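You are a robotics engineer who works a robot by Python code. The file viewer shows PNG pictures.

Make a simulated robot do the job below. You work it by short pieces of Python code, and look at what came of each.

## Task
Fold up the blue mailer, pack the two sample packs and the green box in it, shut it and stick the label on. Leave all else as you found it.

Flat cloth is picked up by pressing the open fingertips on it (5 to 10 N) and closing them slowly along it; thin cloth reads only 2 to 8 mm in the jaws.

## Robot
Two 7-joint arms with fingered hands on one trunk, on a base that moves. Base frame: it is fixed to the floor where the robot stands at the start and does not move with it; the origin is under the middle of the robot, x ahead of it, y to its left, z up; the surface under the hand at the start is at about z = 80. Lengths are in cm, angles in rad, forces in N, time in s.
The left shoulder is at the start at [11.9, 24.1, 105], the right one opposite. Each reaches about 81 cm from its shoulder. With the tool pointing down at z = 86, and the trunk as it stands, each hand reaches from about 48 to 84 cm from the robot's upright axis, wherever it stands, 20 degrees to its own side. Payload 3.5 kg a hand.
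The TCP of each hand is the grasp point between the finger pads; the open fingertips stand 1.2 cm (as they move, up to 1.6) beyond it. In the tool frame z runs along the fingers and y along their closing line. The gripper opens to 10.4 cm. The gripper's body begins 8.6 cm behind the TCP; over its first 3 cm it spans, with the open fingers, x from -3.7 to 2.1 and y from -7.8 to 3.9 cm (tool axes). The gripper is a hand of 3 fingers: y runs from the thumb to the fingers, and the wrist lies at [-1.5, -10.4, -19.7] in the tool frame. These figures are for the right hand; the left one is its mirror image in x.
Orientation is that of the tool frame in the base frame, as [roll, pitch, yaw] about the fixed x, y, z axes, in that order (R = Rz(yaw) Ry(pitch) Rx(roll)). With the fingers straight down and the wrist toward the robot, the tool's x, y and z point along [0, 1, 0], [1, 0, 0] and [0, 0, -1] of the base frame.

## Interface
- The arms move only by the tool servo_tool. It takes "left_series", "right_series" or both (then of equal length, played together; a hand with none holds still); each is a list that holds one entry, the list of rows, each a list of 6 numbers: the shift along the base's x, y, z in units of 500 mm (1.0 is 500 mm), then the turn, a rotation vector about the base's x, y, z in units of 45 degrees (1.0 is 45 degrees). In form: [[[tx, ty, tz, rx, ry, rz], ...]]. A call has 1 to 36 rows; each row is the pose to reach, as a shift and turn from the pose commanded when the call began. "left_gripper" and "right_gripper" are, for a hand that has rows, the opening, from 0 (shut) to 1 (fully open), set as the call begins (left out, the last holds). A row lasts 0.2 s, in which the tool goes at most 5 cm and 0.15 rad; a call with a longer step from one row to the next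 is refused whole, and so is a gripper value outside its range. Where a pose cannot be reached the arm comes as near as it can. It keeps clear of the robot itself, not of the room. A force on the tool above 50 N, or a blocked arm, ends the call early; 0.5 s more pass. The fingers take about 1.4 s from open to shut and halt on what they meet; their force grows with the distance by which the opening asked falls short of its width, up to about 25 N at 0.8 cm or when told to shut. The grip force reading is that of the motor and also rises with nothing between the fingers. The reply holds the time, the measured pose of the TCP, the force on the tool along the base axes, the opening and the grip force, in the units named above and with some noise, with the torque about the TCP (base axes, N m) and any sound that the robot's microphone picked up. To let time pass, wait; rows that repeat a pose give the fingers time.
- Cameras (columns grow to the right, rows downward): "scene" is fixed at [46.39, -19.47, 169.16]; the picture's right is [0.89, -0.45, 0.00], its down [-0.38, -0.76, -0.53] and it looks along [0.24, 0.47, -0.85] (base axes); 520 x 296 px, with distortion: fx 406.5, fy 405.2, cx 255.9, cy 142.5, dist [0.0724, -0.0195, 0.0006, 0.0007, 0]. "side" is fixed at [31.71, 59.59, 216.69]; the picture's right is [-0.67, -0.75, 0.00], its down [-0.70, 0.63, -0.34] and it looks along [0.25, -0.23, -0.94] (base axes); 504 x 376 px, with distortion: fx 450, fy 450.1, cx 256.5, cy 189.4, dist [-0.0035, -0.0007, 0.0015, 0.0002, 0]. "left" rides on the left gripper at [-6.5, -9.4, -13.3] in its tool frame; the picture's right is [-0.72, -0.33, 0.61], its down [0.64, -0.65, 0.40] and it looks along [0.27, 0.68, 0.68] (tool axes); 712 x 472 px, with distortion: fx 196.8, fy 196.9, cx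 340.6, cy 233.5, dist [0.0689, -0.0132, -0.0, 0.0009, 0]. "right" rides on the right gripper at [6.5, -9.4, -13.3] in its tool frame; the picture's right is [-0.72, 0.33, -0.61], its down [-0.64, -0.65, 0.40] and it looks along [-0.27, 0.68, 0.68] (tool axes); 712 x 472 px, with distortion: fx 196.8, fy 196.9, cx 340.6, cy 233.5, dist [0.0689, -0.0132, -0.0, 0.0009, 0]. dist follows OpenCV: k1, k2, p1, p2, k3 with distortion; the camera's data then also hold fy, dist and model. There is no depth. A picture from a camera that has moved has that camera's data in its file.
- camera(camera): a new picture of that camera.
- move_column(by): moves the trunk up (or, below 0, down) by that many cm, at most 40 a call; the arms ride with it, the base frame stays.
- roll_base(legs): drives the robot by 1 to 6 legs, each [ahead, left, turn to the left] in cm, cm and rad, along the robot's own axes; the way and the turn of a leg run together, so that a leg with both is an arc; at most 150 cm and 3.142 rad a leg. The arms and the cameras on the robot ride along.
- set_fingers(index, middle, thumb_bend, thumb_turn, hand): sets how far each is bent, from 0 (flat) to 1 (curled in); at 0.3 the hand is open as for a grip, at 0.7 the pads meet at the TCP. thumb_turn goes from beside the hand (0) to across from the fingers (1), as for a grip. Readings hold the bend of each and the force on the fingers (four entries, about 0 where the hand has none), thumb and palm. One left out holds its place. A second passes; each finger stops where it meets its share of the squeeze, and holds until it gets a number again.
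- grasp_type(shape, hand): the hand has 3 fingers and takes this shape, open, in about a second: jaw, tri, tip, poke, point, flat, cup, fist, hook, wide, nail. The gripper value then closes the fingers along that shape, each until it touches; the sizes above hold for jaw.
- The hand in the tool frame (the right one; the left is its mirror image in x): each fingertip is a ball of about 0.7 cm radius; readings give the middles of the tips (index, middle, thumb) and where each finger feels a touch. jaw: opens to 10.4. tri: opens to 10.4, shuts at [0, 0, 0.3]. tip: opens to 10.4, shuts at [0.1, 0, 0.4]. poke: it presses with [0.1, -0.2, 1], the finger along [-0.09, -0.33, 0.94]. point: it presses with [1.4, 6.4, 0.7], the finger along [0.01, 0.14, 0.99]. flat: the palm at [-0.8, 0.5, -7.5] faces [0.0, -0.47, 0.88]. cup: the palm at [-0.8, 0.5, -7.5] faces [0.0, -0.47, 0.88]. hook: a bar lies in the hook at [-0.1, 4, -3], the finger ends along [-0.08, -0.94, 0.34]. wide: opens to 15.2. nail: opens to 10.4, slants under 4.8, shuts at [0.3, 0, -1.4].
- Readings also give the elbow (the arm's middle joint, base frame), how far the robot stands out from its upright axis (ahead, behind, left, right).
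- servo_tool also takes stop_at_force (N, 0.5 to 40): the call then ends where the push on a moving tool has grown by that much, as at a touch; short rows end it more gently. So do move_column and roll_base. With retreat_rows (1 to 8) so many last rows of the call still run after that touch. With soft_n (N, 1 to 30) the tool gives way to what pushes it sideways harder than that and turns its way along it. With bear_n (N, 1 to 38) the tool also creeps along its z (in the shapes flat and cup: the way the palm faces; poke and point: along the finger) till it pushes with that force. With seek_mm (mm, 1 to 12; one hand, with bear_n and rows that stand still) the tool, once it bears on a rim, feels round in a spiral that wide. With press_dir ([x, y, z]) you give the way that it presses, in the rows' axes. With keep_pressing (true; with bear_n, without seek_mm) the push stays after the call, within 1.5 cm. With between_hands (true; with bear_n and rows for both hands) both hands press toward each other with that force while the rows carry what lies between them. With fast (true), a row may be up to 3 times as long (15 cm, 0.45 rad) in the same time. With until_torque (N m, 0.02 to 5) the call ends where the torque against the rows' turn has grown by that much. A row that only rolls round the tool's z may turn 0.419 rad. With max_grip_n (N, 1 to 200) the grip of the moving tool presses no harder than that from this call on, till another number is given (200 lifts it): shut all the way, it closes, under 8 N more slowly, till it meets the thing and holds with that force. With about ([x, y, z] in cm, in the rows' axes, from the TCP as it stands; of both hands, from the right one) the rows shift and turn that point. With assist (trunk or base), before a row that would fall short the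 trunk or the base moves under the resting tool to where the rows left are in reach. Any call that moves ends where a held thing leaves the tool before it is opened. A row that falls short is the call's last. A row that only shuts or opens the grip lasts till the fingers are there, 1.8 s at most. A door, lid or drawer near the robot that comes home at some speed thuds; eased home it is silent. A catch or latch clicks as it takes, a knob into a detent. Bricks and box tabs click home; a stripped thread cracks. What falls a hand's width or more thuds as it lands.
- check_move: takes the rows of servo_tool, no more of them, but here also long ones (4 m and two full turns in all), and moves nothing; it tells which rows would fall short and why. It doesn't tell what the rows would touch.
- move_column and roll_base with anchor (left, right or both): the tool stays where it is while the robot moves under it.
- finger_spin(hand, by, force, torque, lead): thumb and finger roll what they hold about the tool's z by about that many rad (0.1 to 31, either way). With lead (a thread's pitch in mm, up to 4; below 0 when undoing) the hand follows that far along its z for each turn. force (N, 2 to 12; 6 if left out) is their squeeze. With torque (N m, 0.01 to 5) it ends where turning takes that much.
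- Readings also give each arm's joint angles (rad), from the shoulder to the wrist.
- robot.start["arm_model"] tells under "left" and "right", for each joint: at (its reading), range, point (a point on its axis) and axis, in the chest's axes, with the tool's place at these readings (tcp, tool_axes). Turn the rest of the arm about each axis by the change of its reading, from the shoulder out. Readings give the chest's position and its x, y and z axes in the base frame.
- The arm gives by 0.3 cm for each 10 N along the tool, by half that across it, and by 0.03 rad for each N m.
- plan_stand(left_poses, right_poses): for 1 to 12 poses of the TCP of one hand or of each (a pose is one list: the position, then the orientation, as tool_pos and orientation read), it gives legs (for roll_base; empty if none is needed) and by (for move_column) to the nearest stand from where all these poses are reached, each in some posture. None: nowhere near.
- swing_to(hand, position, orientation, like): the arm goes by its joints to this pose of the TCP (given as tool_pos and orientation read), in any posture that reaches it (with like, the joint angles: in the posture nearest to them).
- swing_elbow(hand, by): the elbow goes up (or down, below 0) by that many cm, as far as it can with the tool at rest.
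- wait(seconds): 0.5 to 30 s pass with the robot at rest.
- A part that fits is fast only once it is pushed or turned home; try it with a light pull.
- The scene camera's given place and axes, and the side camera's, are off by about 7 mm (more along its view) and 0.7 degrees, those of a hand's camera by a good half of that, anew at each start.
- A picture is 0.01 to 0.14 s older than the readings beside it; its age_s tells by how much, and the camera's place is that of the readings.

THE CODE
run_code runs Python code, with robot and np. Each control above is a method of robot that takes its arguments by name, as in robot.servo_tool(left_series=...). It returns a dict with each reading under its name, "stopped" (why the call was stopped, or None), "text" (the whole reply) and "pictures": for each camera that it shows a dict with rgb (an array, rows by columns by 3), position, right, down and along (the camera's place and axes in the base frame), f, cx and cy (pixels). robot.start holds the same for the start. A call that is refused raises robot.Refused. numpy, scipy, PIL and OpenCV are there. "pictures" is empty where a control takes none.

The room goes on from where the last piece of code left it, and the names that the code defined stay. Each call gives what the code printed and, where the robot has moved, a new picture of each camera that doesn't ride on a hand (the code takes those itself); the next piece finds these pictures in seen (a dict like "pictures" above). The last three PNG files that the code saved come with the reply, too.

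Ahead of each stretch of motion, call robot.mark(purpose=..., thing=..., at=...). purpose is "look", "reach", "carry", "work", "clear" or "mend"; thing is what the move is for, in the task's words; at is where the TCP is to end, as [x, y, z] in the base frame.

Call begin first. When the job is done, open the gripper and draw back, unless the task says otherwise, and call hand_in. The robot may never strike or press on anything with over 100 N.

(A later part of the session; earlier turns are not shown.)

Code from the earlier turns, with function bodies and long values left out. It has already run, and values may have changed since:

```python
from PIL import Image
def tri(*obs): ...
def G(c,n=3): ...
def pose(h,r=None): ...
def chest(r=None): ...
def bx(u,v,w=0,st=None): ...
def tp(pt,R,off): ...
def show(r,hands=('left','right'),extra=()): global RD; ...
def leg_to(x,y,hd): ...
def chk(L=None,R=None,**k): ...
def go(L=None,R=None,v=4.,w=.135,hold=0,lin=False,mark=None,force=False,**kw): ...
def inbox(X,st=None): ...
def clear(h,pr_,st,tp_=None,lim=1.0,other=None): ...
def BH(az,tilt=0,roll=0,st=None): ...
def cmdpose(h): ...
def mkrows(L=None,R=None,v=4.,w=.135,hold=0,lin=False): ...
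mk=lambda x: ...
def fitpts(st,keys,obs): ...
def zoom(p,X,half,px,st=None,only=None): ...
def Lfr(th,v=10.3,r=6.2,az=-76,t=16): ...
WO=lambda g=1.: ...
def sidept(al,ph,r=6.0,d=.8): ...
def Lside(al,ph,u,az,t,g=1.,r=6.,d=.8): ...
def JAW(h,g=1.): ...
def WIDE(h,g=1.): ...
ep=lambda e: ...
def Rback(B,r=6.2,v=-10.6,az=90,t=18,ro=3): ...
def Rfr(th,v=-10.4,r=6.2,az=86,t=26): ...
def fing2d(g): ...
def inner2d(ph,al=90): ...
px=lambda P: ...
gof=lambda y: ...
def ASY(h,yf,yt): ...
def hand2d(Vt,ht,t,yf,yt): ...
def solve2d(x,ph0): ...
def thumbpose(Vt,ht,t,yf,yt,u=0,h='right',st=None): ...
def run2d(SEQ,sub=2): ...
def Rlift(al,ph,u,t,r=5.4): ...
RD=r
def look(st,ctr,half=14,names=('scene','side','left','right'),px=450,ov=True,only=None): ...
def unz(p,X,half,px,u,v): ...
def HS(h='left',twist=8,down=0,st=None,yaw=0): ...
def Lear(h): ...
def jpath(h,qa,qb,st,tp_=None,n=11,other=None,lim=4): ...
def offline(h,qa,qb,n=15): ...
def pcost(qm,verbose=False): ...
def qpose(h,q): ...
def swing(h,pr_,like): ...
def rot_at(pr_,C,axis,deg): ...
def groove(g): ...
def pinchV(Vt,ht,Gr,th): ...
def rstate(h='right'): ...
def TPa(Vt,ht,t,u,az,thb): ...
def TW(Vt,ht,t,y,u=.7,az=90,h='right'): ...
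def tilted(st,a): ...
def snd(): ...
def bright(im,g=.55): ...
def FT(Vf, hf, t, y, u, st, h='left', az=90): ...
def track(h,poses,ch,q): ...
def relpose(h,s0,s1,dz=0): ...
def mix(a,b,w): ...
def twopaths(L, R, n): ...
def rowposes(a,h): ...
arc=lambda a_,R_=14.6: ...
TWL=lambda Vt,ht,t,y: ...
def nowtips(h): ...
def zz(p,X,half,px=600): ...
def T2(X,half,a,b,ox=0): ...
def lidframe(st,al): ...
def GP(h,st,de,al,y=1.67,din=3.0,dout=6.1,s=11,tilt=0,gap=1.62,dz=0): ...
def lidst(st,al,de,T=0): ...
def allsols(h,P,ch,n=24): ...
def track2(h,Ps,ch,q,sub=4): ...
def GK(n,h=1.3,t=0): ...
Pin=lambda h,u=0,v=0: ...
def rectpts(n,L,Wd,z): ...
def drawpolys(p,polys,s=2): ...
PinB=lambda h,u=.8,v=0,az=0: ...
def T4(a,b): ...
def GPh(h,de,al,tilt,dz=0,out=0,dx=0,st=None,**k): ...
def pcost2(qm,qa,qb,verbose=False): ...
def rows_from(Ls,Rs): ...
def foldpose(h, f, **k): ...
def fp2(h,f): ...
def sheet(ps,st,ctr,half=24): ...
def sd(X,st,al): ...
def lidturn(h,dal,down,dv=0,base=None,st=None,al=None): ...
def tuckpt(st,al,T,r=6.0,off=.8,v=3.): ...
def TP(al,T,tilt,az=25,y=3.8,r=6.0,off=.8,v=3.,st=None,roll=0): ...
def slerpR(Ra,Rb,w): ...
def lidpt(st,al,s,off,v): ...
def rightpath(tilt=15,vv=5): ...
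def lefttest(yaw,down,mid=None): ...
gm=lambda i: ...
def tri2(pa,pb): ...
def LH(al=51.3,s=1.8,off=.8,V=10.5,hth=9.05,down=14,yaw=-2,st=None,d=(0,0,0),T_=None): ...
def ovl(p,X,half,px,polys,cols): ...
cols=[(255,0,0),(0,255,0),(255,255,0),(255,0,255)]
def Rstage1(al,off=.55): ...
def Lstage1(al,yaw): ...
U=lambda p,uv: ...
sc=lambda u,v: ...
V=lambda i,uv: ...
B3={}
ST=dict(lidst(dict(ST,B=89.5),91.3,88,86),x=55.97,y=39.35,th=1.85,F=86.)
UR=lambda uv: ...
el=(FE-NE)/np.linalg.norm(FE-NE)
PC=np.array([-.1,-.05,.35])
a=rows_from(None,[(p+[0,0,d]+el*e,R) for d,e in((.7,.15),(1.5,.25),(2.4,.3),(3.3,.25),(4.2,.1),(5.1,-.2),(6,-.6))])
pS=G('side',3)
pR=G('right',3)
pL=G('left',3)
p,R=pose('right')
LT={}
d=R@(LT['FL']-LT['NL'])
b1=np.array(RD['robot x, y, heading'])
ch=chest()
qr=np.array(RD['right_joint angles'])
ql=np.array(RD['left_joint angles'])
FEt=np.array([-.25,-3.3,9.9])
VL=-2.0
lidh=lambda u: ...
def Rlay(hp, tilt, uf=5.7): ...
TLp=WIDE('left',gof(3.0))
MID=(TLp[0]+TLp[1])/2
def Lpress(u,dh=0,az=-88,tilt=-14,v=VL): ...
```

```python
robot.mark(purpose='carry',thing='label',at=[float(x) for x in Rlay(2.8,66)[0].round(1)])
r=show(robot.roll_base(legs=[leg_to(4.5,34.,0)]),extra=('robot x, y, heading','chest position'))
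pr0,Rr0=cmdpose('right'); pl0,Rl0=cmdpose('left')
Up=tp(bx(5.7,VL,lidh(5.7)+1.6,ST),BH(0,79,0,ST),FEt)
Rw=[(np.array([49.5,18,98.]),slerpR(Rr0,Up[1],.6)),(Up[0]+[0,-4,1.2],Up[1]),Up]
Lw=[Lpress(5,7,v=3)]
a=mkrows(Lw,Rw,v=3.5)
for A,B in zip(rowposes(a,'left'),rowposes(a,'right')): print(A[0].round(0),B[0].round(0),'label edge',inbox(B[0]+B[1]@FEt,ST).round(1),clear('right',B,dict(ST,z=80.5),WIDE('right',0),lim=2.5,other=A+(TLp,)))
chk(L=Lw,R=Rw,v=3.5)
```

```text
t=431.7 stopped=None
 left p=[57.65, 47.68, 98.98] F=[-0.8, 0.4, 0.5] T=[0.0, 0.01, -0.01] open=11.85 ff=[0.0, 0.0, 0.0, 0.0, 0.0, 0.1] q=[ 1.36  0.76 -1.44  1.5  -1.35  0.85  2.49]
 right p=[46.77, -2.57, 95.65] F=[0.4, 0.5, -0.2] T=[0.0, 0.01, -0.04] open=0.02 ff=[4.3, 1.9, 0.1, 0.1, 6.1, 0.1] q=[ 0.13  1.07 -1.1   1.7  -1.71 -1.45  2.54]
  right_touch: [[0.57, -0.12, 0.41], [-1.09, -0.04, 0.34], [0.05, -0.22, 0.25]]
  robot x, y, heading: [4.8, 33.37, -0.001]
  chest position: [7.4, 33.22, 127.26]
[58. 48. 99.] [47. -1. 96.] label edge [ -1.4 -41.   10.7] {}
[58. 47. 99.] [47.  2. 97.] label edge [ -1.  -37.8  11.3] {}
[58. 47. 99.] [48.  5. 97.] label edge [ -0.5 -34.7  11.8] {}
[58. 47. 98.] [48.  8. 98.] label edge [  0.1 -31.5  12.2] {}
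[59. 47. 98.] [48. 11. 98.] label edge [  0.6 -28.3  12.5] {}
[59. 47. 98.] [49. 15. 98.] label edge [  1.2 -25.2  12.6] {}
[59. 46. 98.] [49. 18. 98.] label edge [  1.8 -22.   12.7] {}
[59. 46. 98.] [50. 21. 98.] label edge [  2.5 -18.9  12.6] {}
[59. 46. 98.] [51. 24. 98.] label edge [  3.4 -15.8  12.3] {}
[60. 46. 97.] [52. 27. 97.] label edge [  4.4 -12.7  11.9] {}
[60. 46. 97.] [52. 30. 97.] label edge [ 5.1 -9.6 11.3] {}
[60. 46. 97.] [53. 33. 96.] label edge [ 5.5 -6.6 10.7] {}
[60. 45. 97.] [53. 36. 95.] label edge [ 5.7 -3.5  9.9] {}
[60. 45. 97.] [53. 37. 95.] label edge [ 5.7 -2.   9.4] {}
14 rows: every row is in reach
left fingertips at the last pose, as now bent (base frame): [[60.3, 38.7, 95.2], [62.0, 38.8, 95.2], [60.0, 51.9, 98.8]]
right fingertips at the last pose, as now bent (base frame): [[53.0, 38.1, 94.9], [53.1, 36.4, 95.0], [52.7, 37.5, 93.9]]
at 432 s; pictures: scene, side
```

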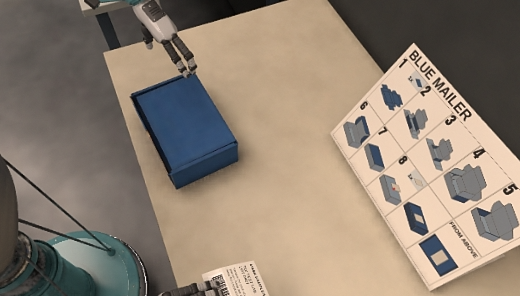

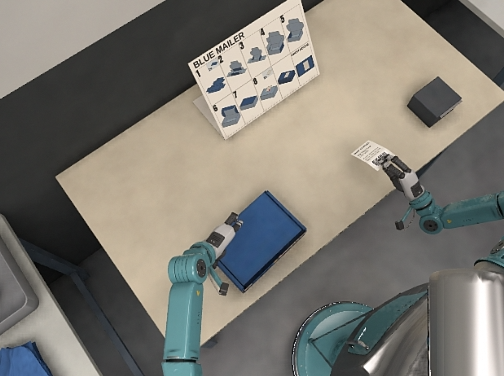

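```python
r=go(L=Lw,R=Rw,v=3.5,left_gripper=gof(3.0))
ps=[G(c,4) for c in ('scene','side','left','right')]
TGT=np.array([bx(u,VL+v,lidh(u),ST) for u,v in((5.7,3.8),(5.7,-3.8),(-5.7,-3.8),(-5.7,3.8))])
LIDQ=np.array([B3[k] for k in('lid BL','lid BR','lid FR','lid FL')])
Xc=bx(0,-1,9,ST)
def sheet4(half=(15,15,15,14),polys=None):
    polys=polys or [TGT,LIDQ]
    Image.fromarray(np.vstack([np.hstack([ovl(ps[j],Xc,half[j],800,polys,cols) for j in(i,i+1)]) for i in(0,2)])).save('a.png')
sheet4()
```

```text
t=435.1 stopped=None
 left p=[60.34, 45.29, 96.84] F=[-1.1, 0.4, 0.0] T=[0.01, -0.01, -0.01] open=4.50 ff=[0.1, 0.0, 0.1, 0.0, 0.0, 0.0] q=[ 1.48  0.37 -1.55  1.04 -1.38  1.2   2.23]
 right p=[52.6, 37.86, 94.86] F=[0.4, 0.1, -0.4] T=[0.01, -0.01, -0.02] open=0.02 ff=[3.7, 1.5, 0.0, 0.0, 5.4, 0.1] q=[ 0.4  -0.01 -1.25  1.15 -1.85 -1.32  2.05]
  right_touch: [[0.42, -0.23, 0.35], [-1.22, 0.11, 0.29], [0.04, -0.13, 0.31]]
  left joints allow a turn about the tool's z of: [0.349, -0.524]
  right joints allow a turn about the tool's z of: [0.175, -4.538]
at 435 s; pictures: scene, side, a.png
```

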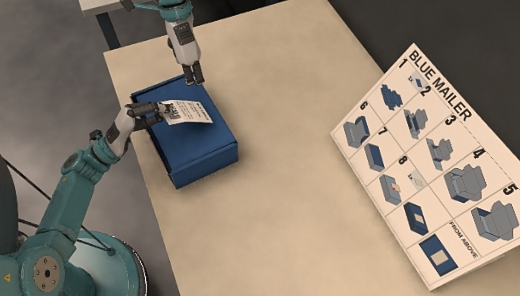

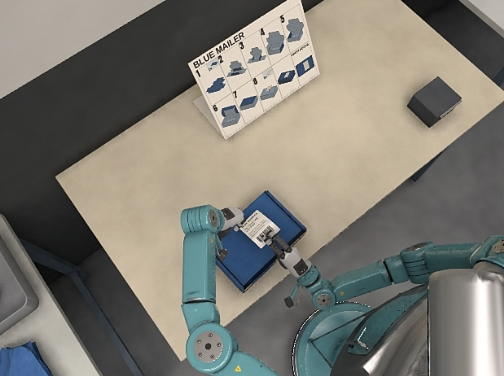

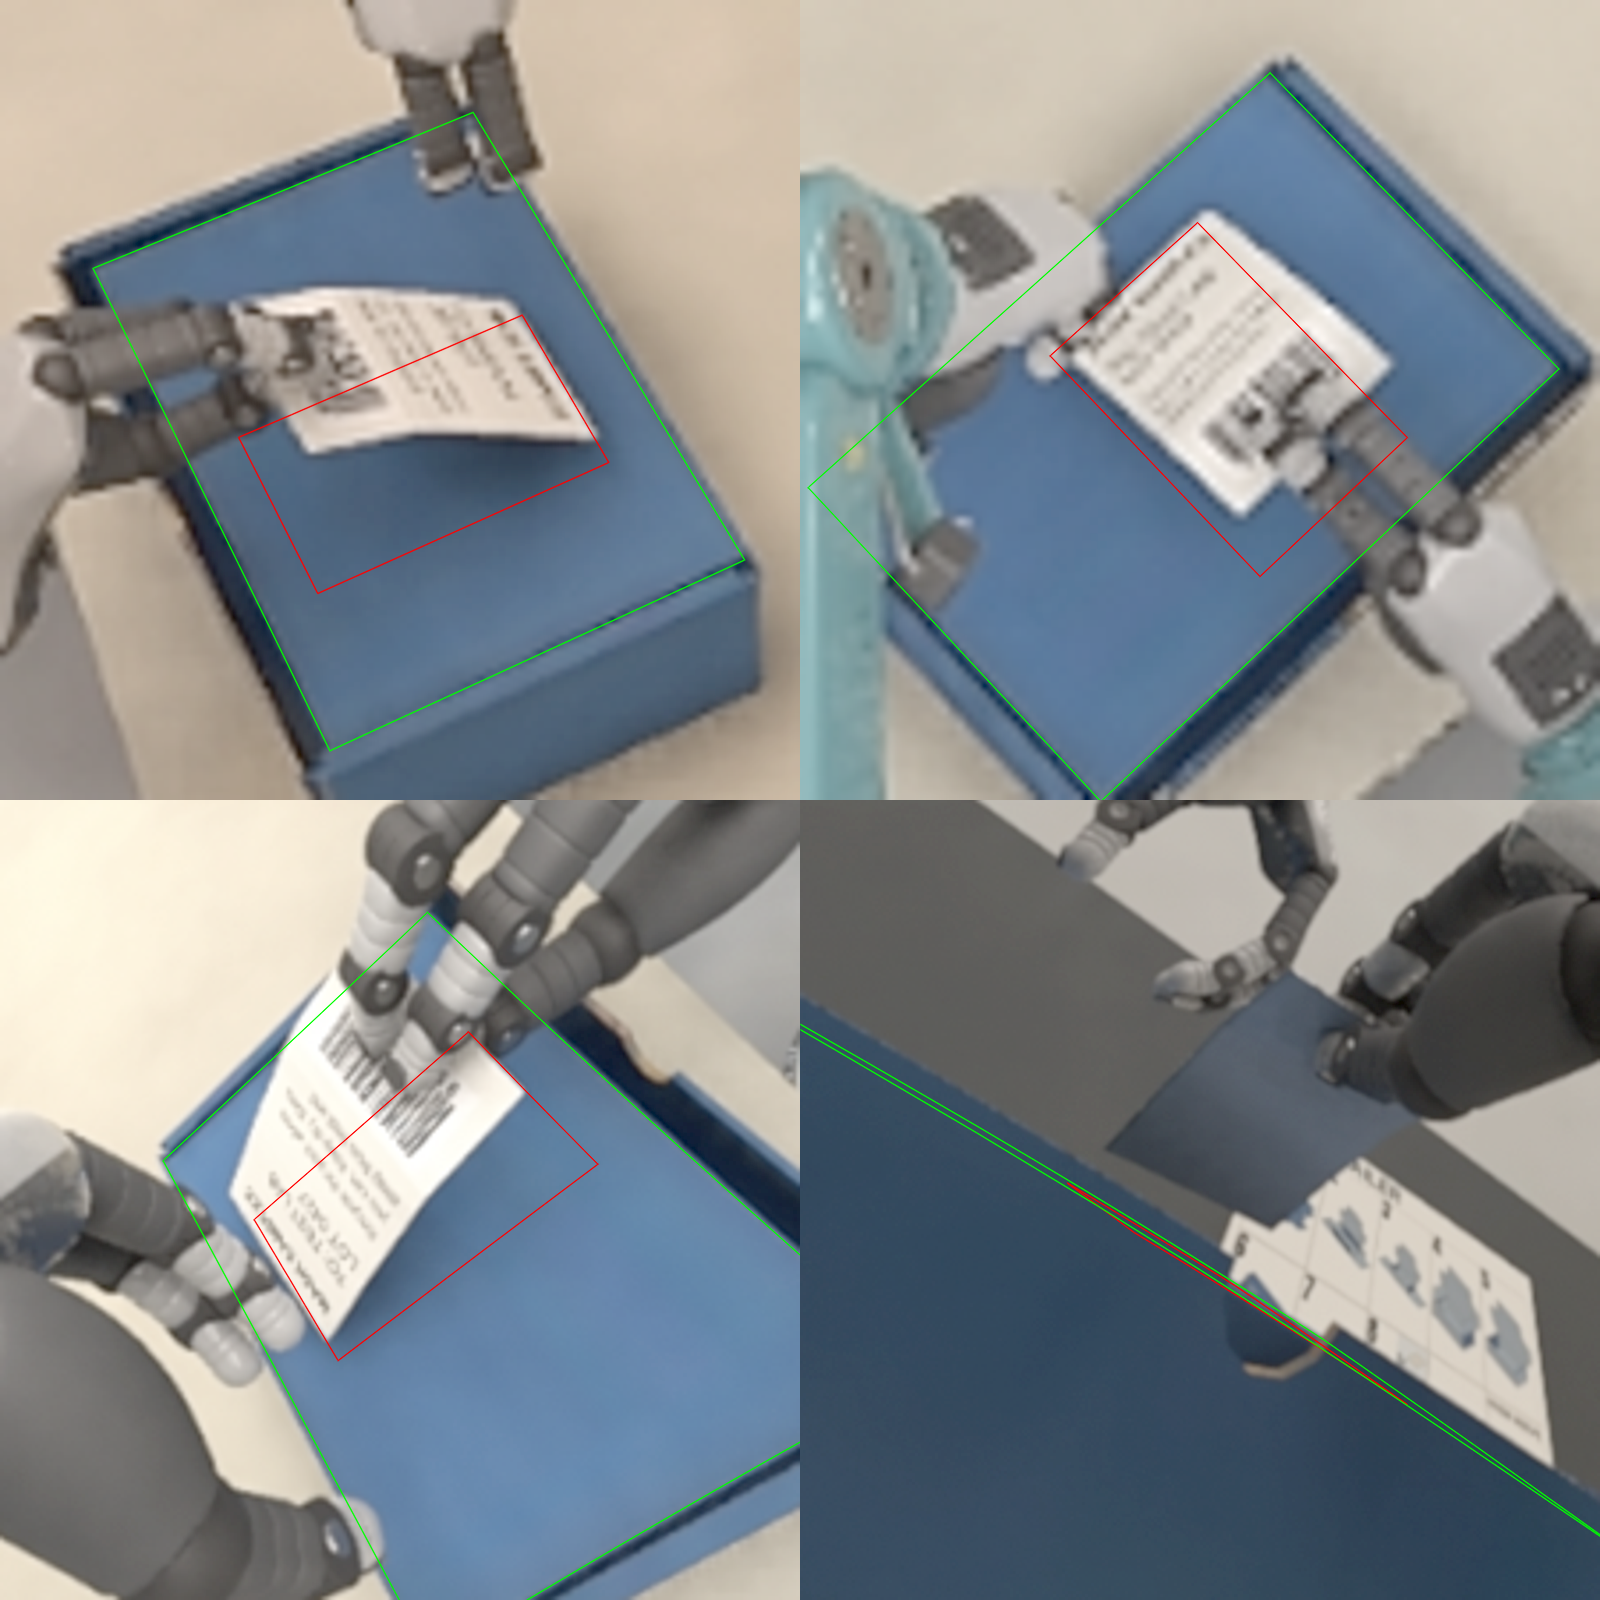

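```python
hv=(15,15,15,14); V=lambda i,uv:(ps[i],unz(ps[i],Xc,hv[i],800,*uv))
for k,o in {'FL':[(0,(512,301)),(2,(331,541)),(3,(306,349))],'FR':[(0,(599,441)),(1,(410,209)),(2,(229,392))],'NL':[(1,(443,517)),(2,(525,293)),(0,(228,305))],'NR':[(0,(308,454)),(1,(593,363))]}.items():
    X,e=tri(*[V(*x) for x in o]); print(k,inbox(X,ST).round(2),np.round(e,2))
print(inbox(pose('right')[0]+pose('right')[1]@PC,ST).round(2),inbox(cmdpose('right')[0]+cmdpose('right')[1]@PC,ST).round(2))
```

```text
FL [5.21 1.53 9.18] [0.14 0.16 0.06]
FR [ 5.32 -6.13  9.84] [0.05 0.06 0.04]
NL [-4.66  1.88 14.63] [0.12 0.08 0.18]
NR [-4.5  -5.68 15.35] [0.02 0.02]
[-3.08 -1.48 14.65] [-3.11 -1.81 14.37]
at 435 s; pictures: scene, side
```

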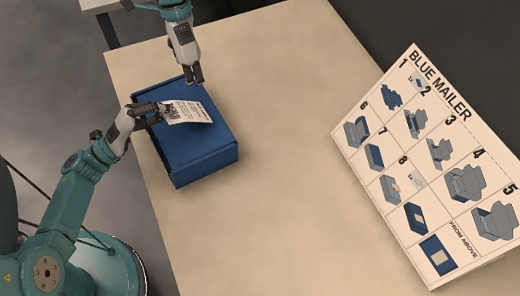

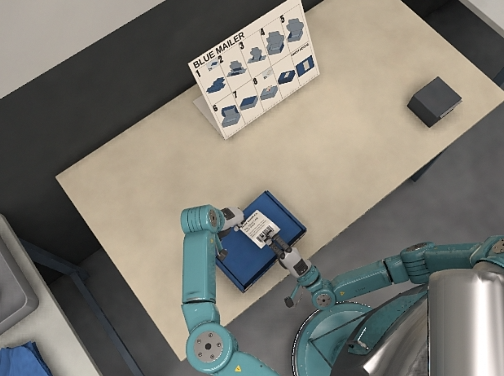

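```python
def Rlay(hp,tilt,roll=4.5,uf=5.7):
    sp=np.sqrt(9.9**2-hp**2); return tp(bx(uf-sp,VL+.05,lidh(uf)+hp,ST),BH(.3,tilt,roll,ST),PC)
p,R=cmdpose('right')
PR=[(Rlay(5.3,79,2.5)[0]+[-.15,0,.7],BH(.3,79,2.5,ST)),Rlay(5.3,79),Rlay(4.6,77.5),Rlay(3.9,75,4),Rlay(3.3,72.5,3.5),Rlay(2.8,70,3),Rlay(2.5,69,3)]
PL=[Lpress(4.4,dh,v=v) for dh,v in((6.6,2.4),(5.9,1.5),(5,.4),(4,-.7),(3,-1.5),(2,-1.9),(1.2,-2))]
for A,B in zip(PL,PR): print(inbox(B[0]+B[1]@PC,ST).round(1),clear('right',B,dict(ST,z=80.5),WIDE('right',0),lim=1.5,other=A+(TLp,)))
a=rows_from(PL,PR); t=robot.check_move(**a)['text']; assert 'short' not in t
r=show(robot.servo_tool(**a)); snd()
ps=[G(c,4) for c in ('scene','side','left','right')]; sheet4()
```

```text
[-2.8 -1.9 13.8] {}
[-2.7 -2.  13.1] {}
[-3.1 -2.  12.4] {}
[-3.4 -1.9 11.7] {}
[-3.6 -2.  11.1] {}
[-3.8 -2.  10.6] {'LID:thumb': 1.3}
[-3.9 -1.9 10.3] {'F:thumb': 1.4, 'LID:thumb': 1.0}
left 7 rows, max step 1.5 cm 0.005 rad
right 7 rows, max step 0.8 cm 0.044 rad
t=436.9 stopped=None
 left p=[59.95, 40.3, 90.89] F=[-0.3, 0.0, 0.5] T=[0.02, 0.01, 0.01] open=4.50 ff=[0.1, 0.0, 0.0, 0.0, 0.0, 0.1] q=[ 1.37  0.21 -1.57  0.88 -1.41  1.09  2.21]
 right p=[51.98, 37.48, 90.6] F=[0.5, -0.9, 0.1] T=[-0.02, 0.03, 0.0] open=0.02 ff=[3.8, 1.4, 0.0, 0.0, 5.2, 0.1] q=[ 0.38  0.02 -1.28  1.2  -1.67 -1.26  2.03]
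  right_touch: [[0.55, -0.2, 0.32], [-1.2, -0.05, 0.32], [0.02, -0.17, 0.3]]
  left joints allow a turn about the tool's z of: [0.175, -0.349]
  right joints allow a turn about the tool's z of: [0.175, -5.236]
sound: []
at 437 s; pictures: scene, side, a.png
```

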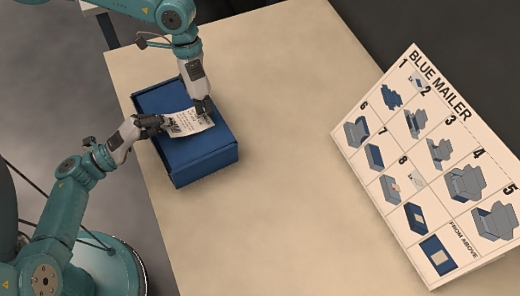

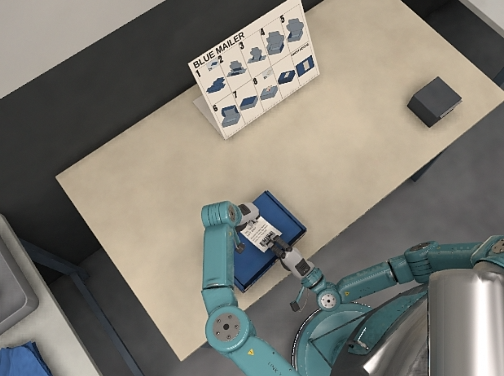

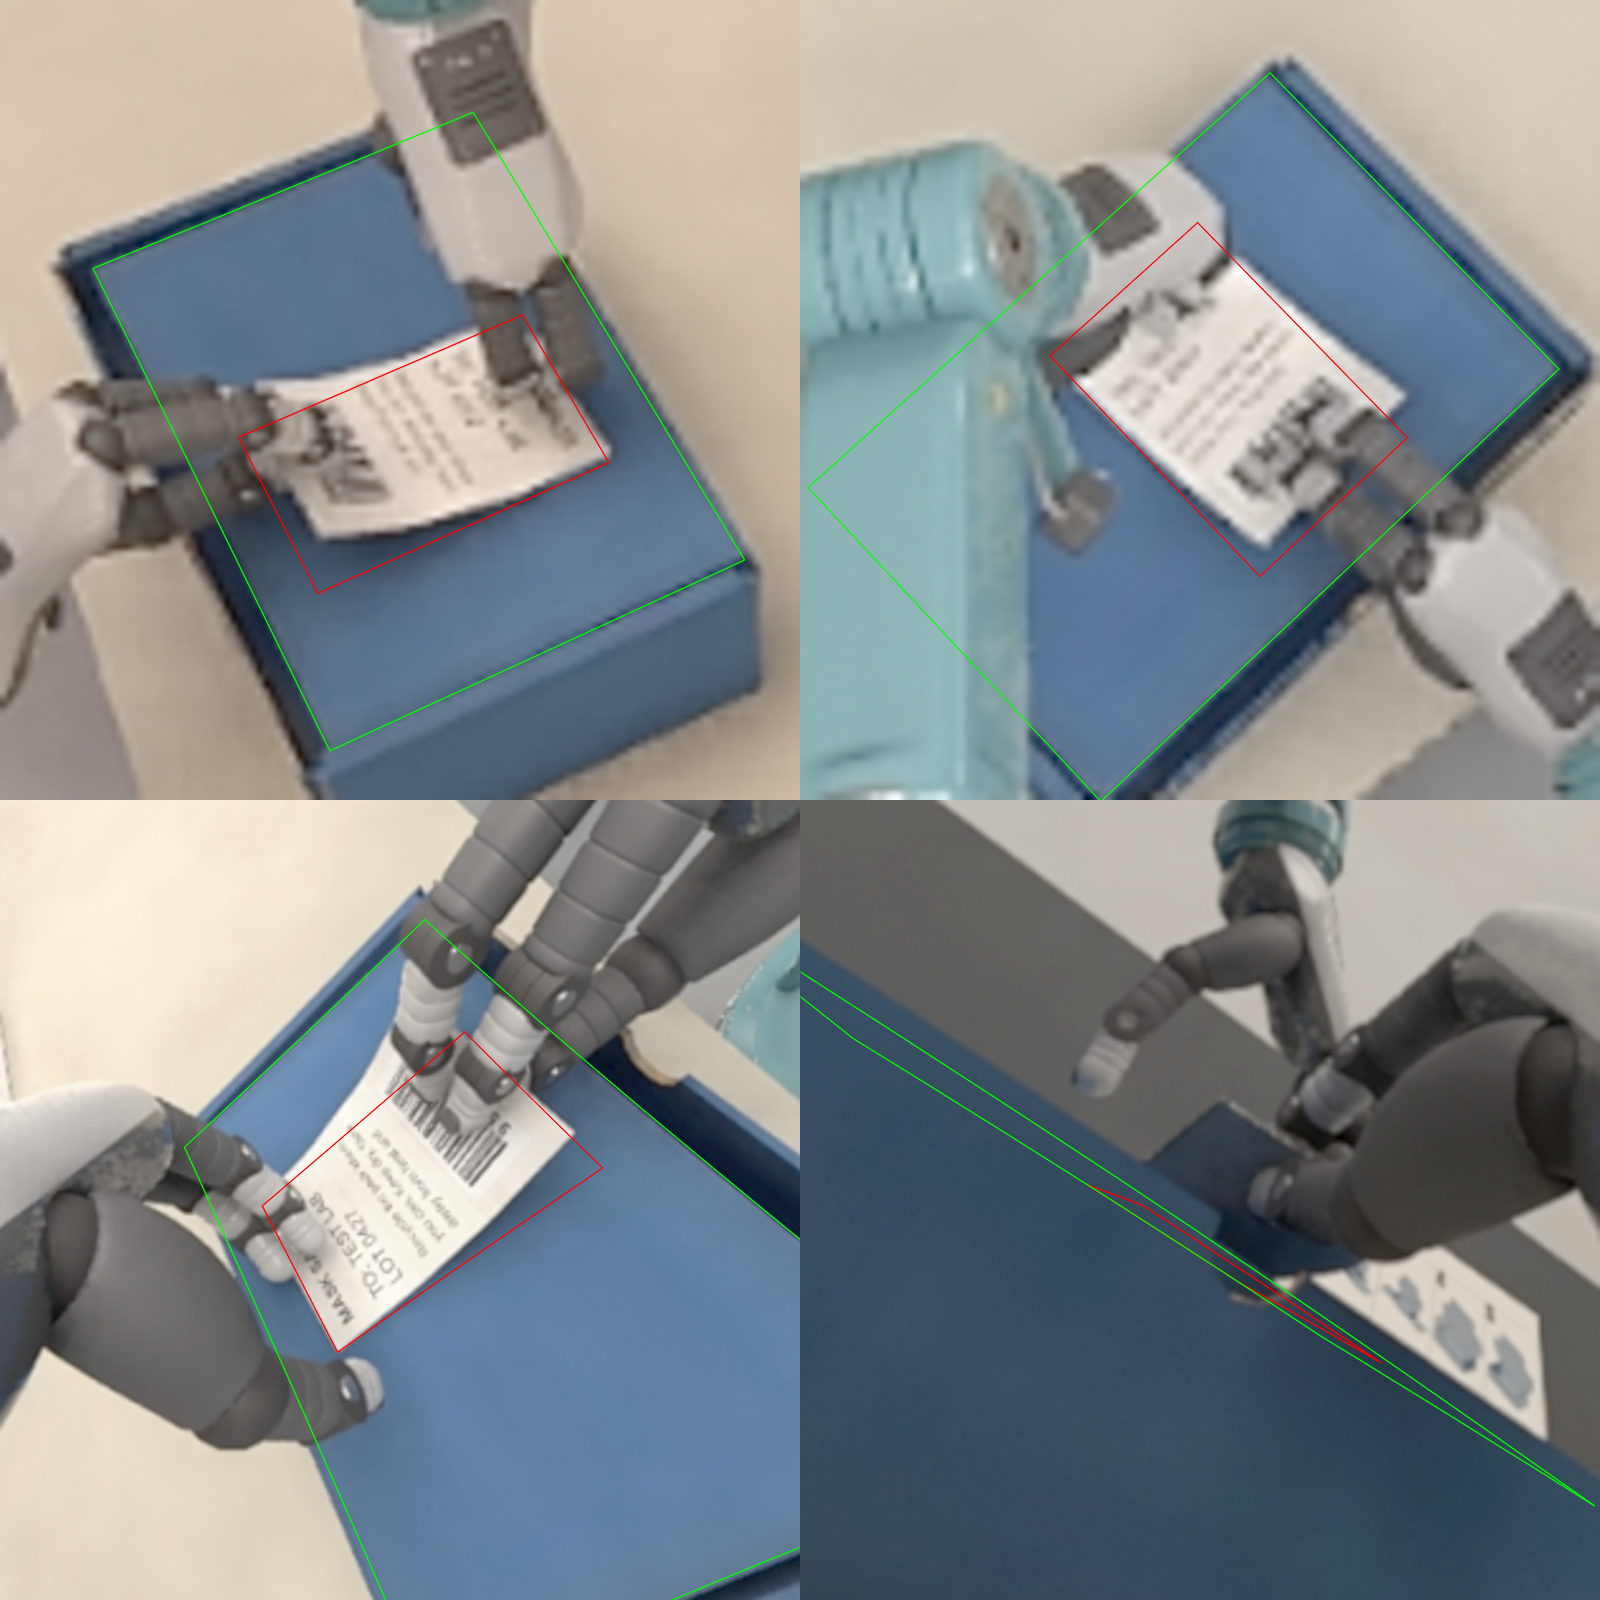

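```python
PL=[Lpress(4.4,dh) for dh in(.6,.15,0,0,0,0)]
a=rows_from(PL,None)
robot.mark(purpose='work',thing='press the label onto the lid',at=[float(x) for x in PL[-1][0].round(1)])
r=show(robot.servo_tool(**a,bear_n=8,press_dir=[0,0,-1],keep_pressing=True)); snd(); rstate('left')
ps=[G(c,3) for c in ('scene','side','left','right')]; sheet4()
```

```text
left 6 rows, max step 0.6 cm 0.009 rad
t=438.6 stopped=None
 left p=[59.95, 40.19, 89.75] F=[-1.1, 0.9, 10.8] T=[-0.23, -0.03, -0.06] open=4.39 ff=[5.0, 5.5, 0.0, 0.0, 0.0, 0.1] q=[ 1.35  0.19 -1.57  0.83 -1.41  1.08  2.18]
 right p=[51.95, 37.49, 90.62] F=[0.6, -0.8, -1.2] T=[0.03, 0.01, 0.01] open=0.02 ff=[4.3, 0.8, 0.0, 0.0, 4.9, 0.1] q=[ 0.38  0.02 -1.28  1.2  -1.67 -1.26  2.04]
  left_mean force: [-1.31, 0.49, 10.38]
  left_still pressing with: 8
  left_touch: [[-0.79, 2.95, 1.25], [1.24, 2.8, 1.23], None]
  right_mean force: [1.25, -0.26, -0.14]
  right_touch: [[0.63, -0.24, 0.3], [-1.11, -0.06, 0.25], [0.0, -0.26, 0.26]]
  left joints allow a turn about the tool's z of: [0.175, -0.349]
sound: []
tips [[3.51, -1.88, 8.6], [5.16, -1.99, 8.54], [3.82, 3.82, 10.04]] touch [[3.3, -1.89, 7.74], [5.32, -1.68, 7.8], None] tilt -13.6
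at 439 s; pictures: scene, side, a.png
```

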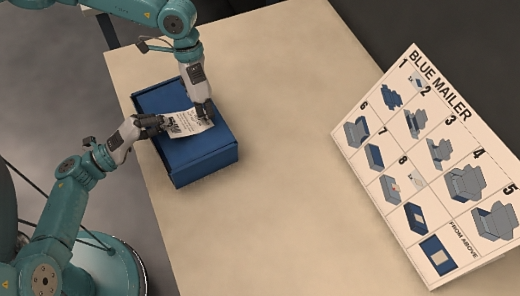

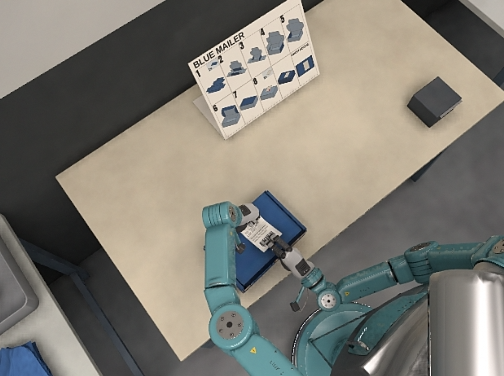

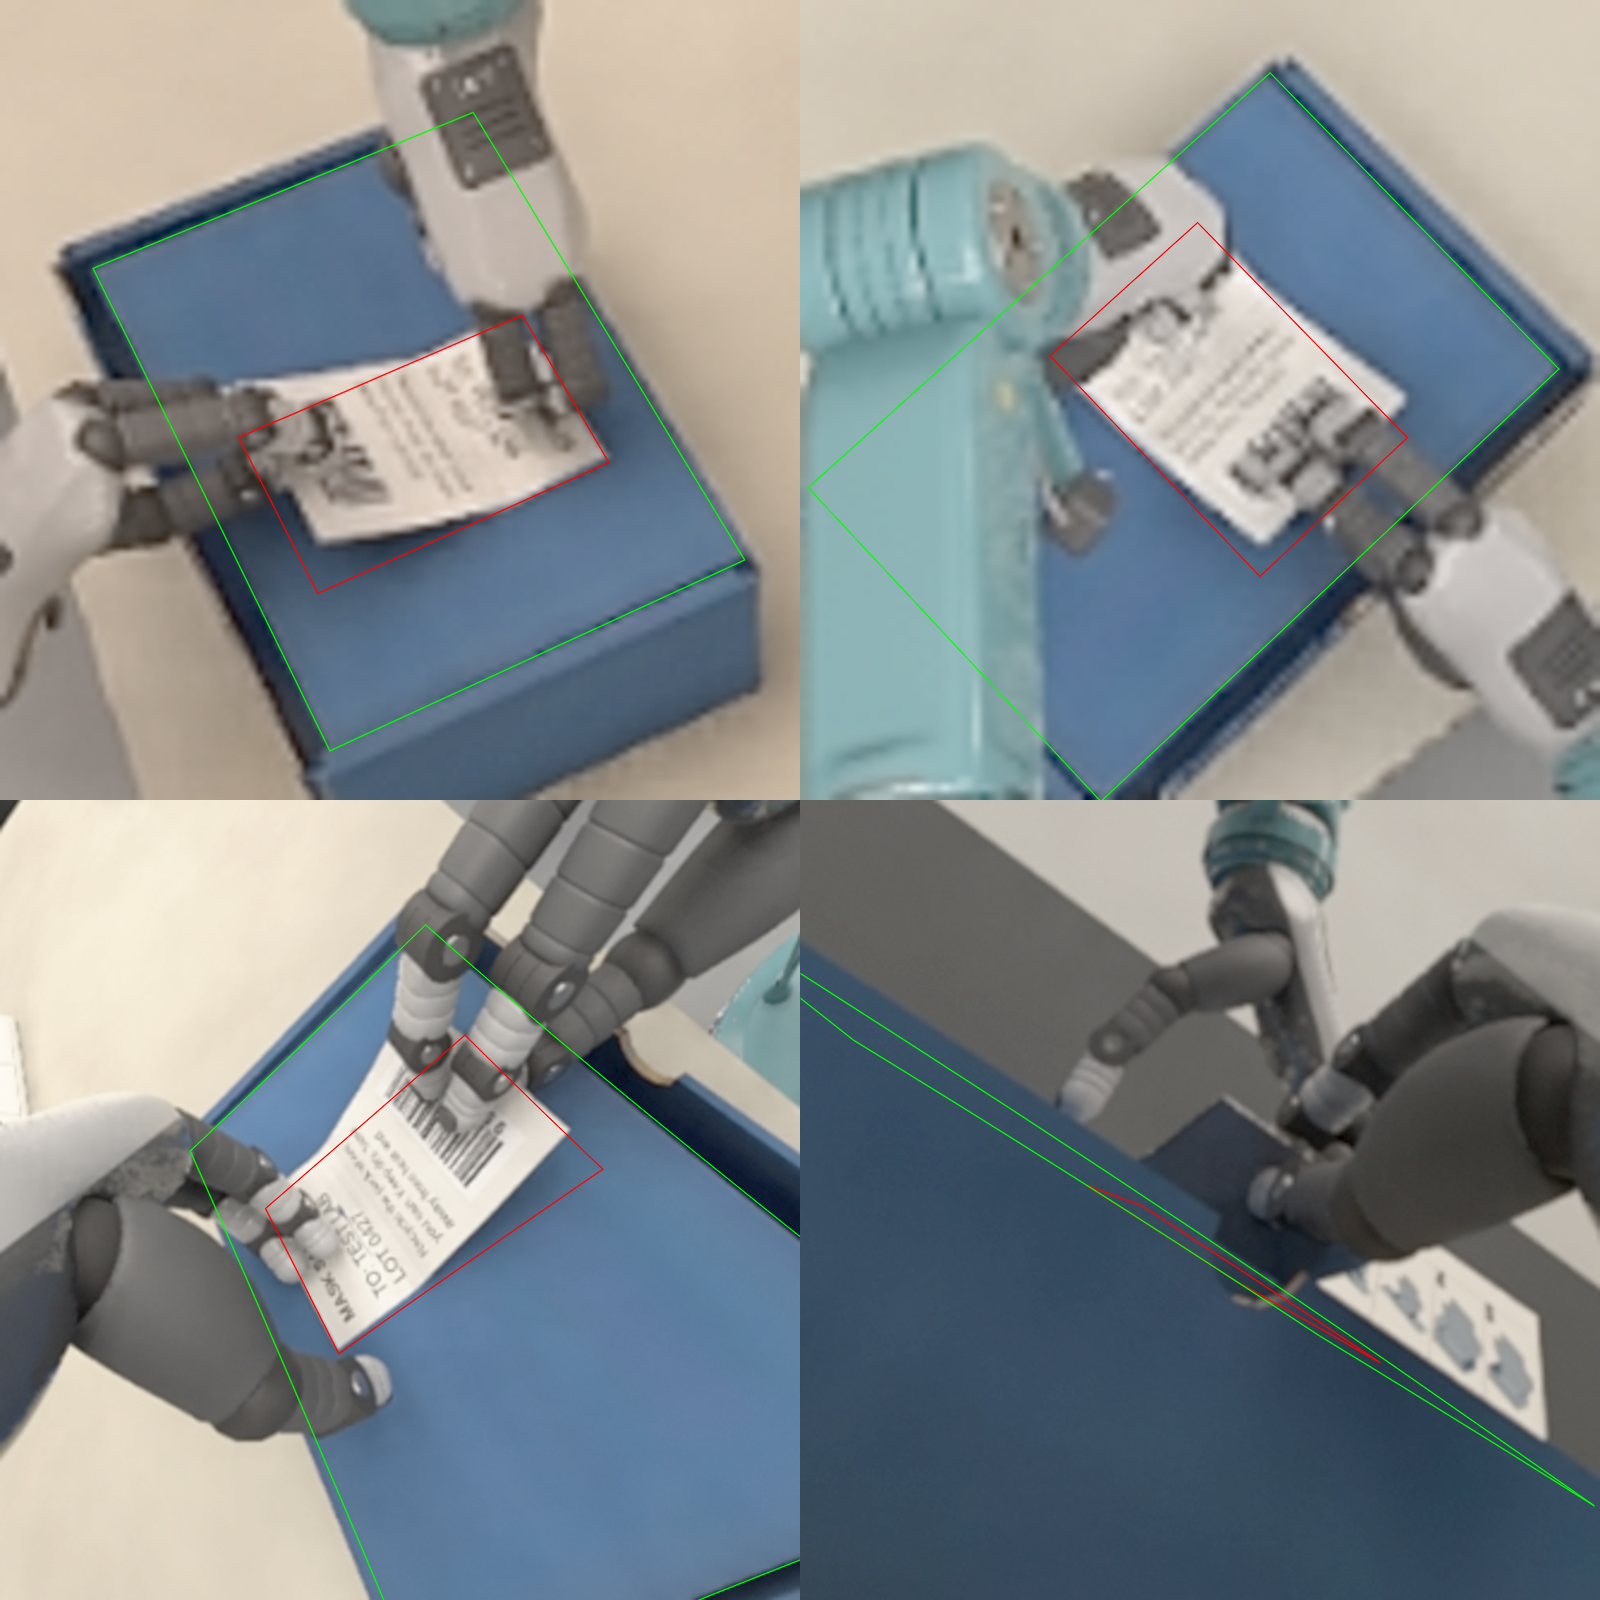

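```python
p,R=cmdpose('right'); z=R[:,2]; y=R[:,1]
PR=[(p+.35*y,R),(p+.6*y-.8*z,R),(p+.7*y-2.4*z,R),(p+.7*y-4.6*z+[0,-.3,0],R),(p+.7*y-6.8*z+[0,-1.8,.5],R),(p+.7*y-8*z+[0,-4.5,1.2],R),(p+.7*y-8.5*z+[0,-7.5,1.8],R),(p+.7*y-8.6*z+[0,-9.5,2],R)]
for P in PR: print(inbox(P[0],ST).round(1),clear('right',P,dict(ST,z=80.5),WIDE('right',gof(1.7)),lim=1.5))
a=rows_from(None,PR); t=robot.check_move(**a)['text']; print(t); assert 'short' not in t
robot.mark(purpose='clear',thing='label',at=[float(x) for x in PR[-1][0].round(1)])
r=show(robot.servo_tool(**a,right_gripper=gof(1.7),max_grip_n=200)); snd()
ps=[G(c,3) for c in ('scene','side','left','right')]; sheet4()
```

```text
[-4.1 -1.9 10.8] {'F:thumb': 1.3, 'LID:thumb': 0.5, 'T:thumb': 1.2}
[-4.7 -2.  11.3] {'LID:thumb': 1.0}
[-6.2 -2.  12. ] {}
[-8.2 -2.4 12.8] {}
[-10.3  -3.9  14.1] {}
[-11.5  -6.7  15.2] {}
[-12.1  -9.7  16. ] {}
[-12.3 -11.7  16.3] {}
right 8 rows, max step 3.2 cm 0.000 rad
every row is in reach
right fingertips at the last pose, as now bent (base frame): [[44.5, 27.9, 96.5], [44.7, 26.2, 96.6], [44.1, 27.3, 95.5]]
t=440.7 stopped=None
 left p=[59.99, 40.06, 89.9] F=[0.4, -2.9, 8.0] T=[-0.28, 0.0, 0.02] open=4.62 ff=[5.3, 1.6, 0.0, 0.0, 0.0, 0.0] q=[ 1.35  0.19 -1.57  0.83 -1.41  1.08  2.18]
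 right p=[44.01, 27.44, 96.49] F=[0.1, 0.0, -0.4] T=[-0.01, -0.01, -0.01] open=2.10 ff=[0.0, 0.0, 0.0, 0.0, 0.8, 0.0] q=[ 0.2   0.44 -1.28  1.87 -1.65 -1.29  1.8 ]
  left_still pressing with: 8
  left_touch: [[-0.78, 3.15, 1.21], [1.41, 2.75, 1.17], None]
  right_touch: [None, None, [0.05, -1.3, 0.47]]
  right joints allow a turn about the tool's z of: [1.222, -4.712]
sound: []
at 441 s; pictures: scene, side, a.png
```

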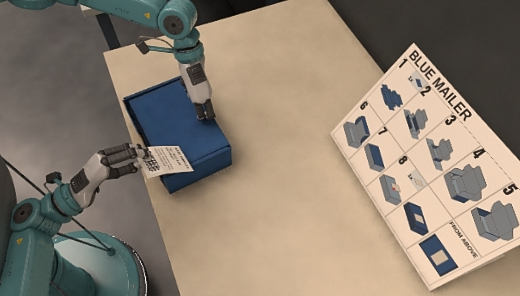

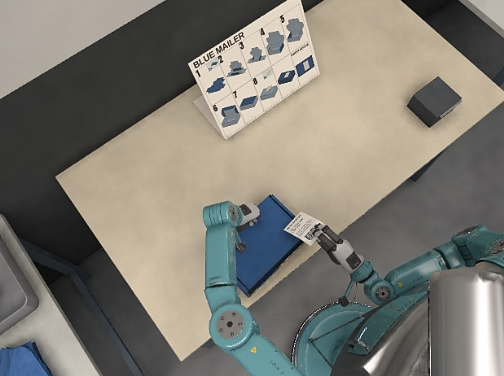

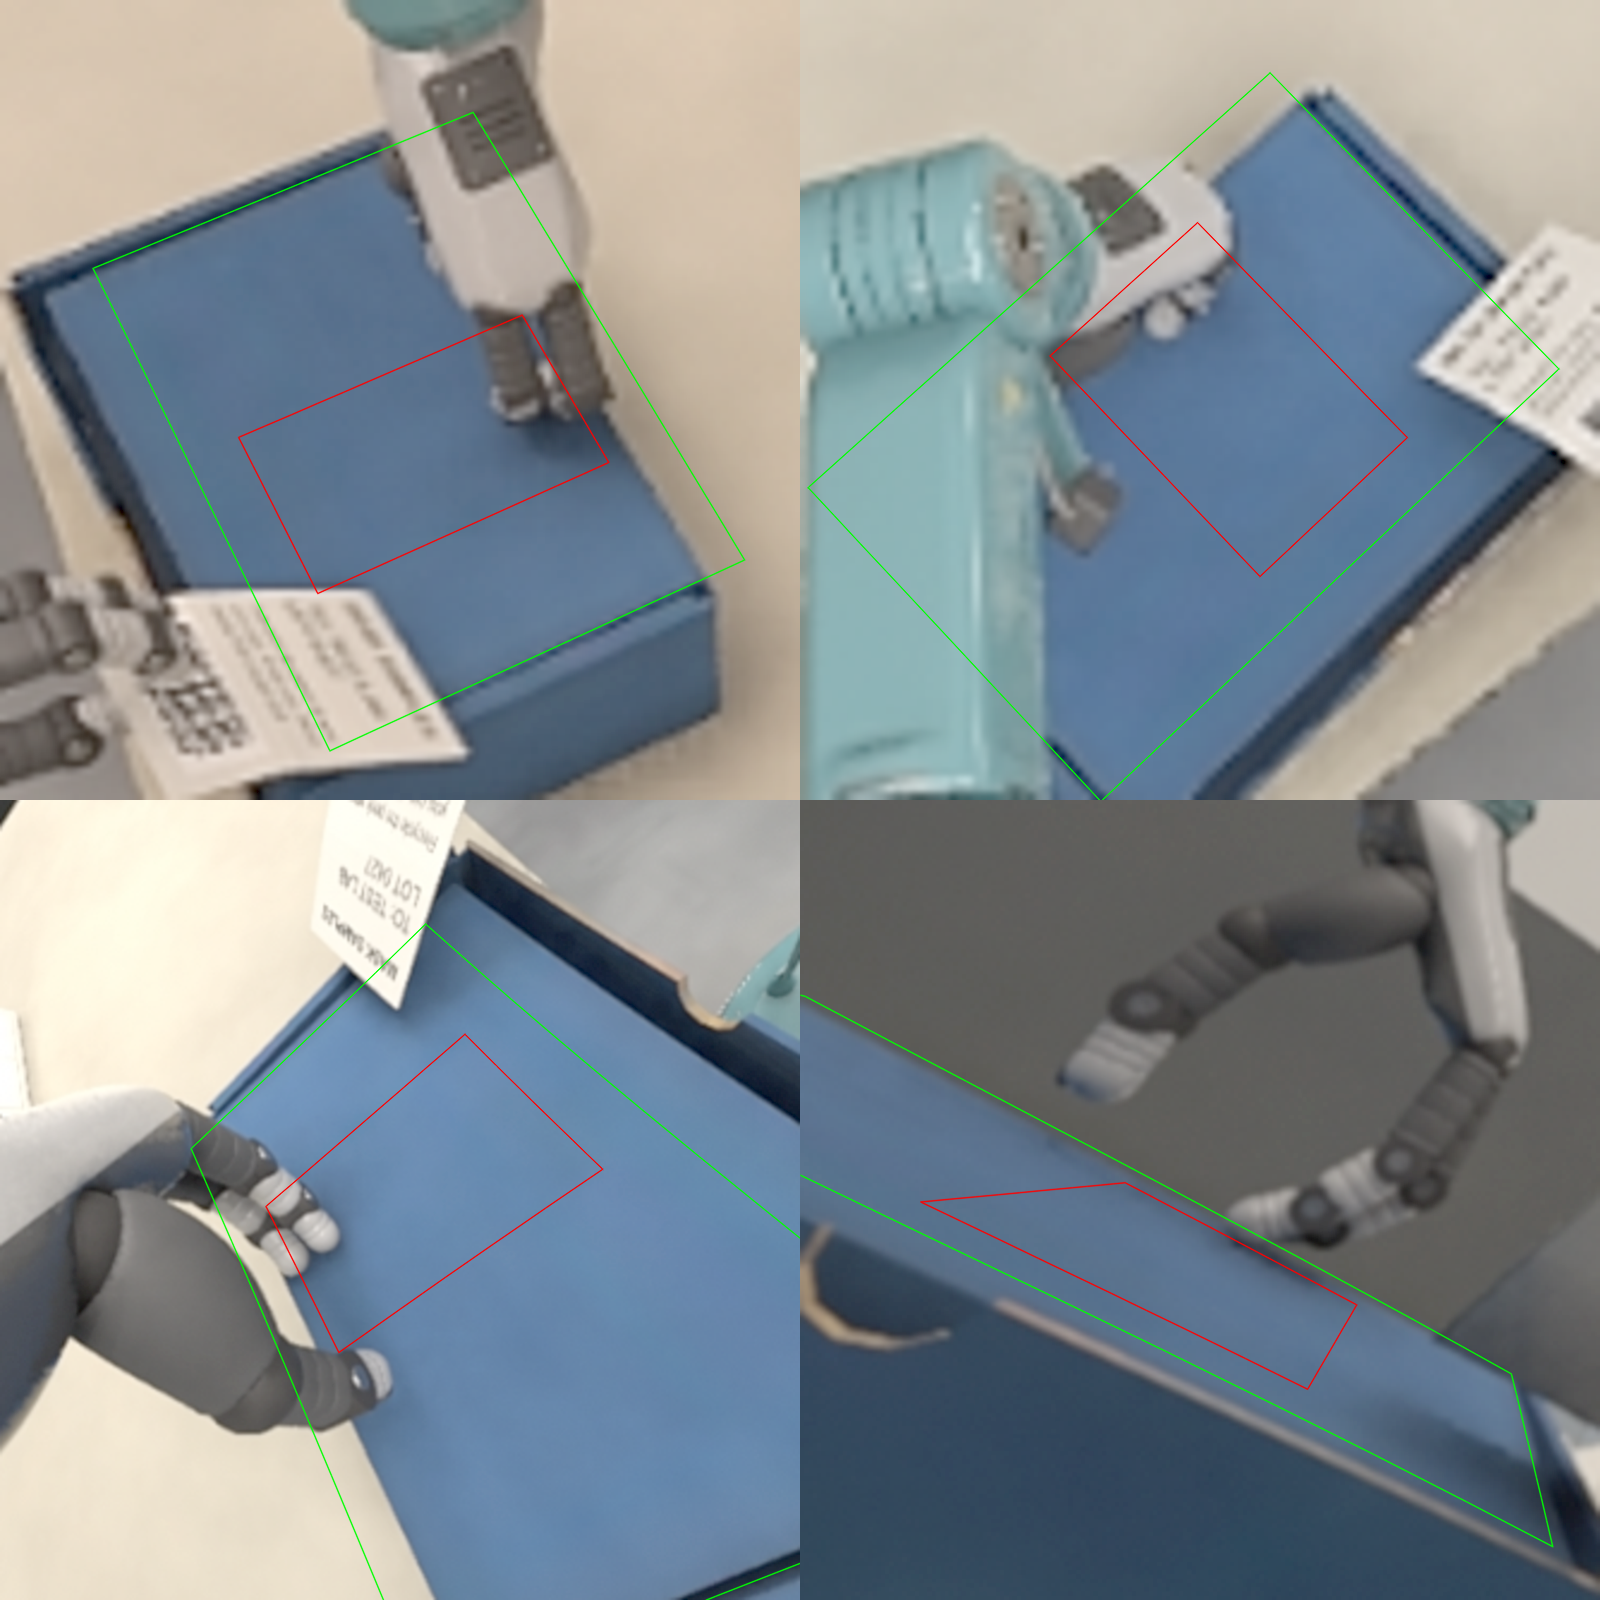

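```python
p,R=pose('right'); print(nowtips('right').round(2))
ps=[G(c,6) for c in ('scene','side','left','right')]
Xl=p+[3,0,-2]; hv=(10,10,10,8)
Image.fromarray(np.vstack([np.hstack([gm(zoom(ps[j],Xl,hv[j],800)) for j in(i,i+1)]) for i in(0,2)])).save('a.png')
print(RD['text'])
```

```text
[[ 0.48  1.6   0.57]
 [-1.22  1.56  0.5 ]
 [-0.13 -1.96  0.43]]
clock: 440.7
left_tool_pos: [59.99, 40.06, 89.9]
left_orientation: [-2.906, 0.0, 0.066]
left_contact_force: [0.4, -2.9, 8.0]
left_still pressing with: 8
left_wrist_torque: [-0.28, 0.0, 0.02]
left_opening: 4.62
left_gripper_force: 0.0
left_shape: wide
left_bend: [0.52, 0.53, 0.52, 1.0]
left_finger forces: [5.3, 1.6, 0.0, 0.0, 0.0, 0.0]
left_fingertips: [[-0.62, 3.11, 0.46], [1.05, 3.09, 0.4], [-0.09, -3.12, 0.35]]
left_touch: [[-0.78, 3.15, 1.21], [1.41, 2.75, 1.17], -]
left_joint angles: [1.354, 0.187, -1.567, 0.834, -1.412, 1.08, 2.182]
left_elbow: [38.22, 60.09, 118.63]
right_tool_pos: [44.01, 27.44, 96.49]
right_orientation: [1.943, -0.051, 1.615]
right_contact_force: [0.1, 0.0, -0.4]
right_wrist_torque: [-0.01, -0.01, -0.01]
right_opening: 2.1
right_gripper_force: 0.1
right_shape: wide
right_bend: [0.63, 0.63, 0.62, 1.0]
right_finger forces: [0.0, 0.0, 0.0, 0.0, 0.8, 0.0]
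right_fingertips: [[0.65, 1.66, 0.43], [-1.09, 1.75, 0.38], [0.08, -2.04, 0.31]]
right_touch: [-, -, [0.05, -1.3, 0.47]]
right_joint angles: [0.195, 0.443, -1.283, 1.874, -1.649, -1.29, 1.801]
right_elbow: [13.67, -1.23, 99.09]
right joints allow a turn about the tool's z of: [1.222, -4.712]
trunk travel left (down, up): [-36.7, 38.7]
robot x, y, heading: [4.8, 33.42, -0.003]
stands out: [61.6, 24.0, 33.2, 40.9]
chest position: [7.43, 33.3, 127.34]
chest axes: [[0.9968, 0.0008, -0.0793], [-0.0008, 1.0, 0.0003], [0.0793, -0.0002, 0.9968]]
at 441 s; pictures: scene, side, a.png
```

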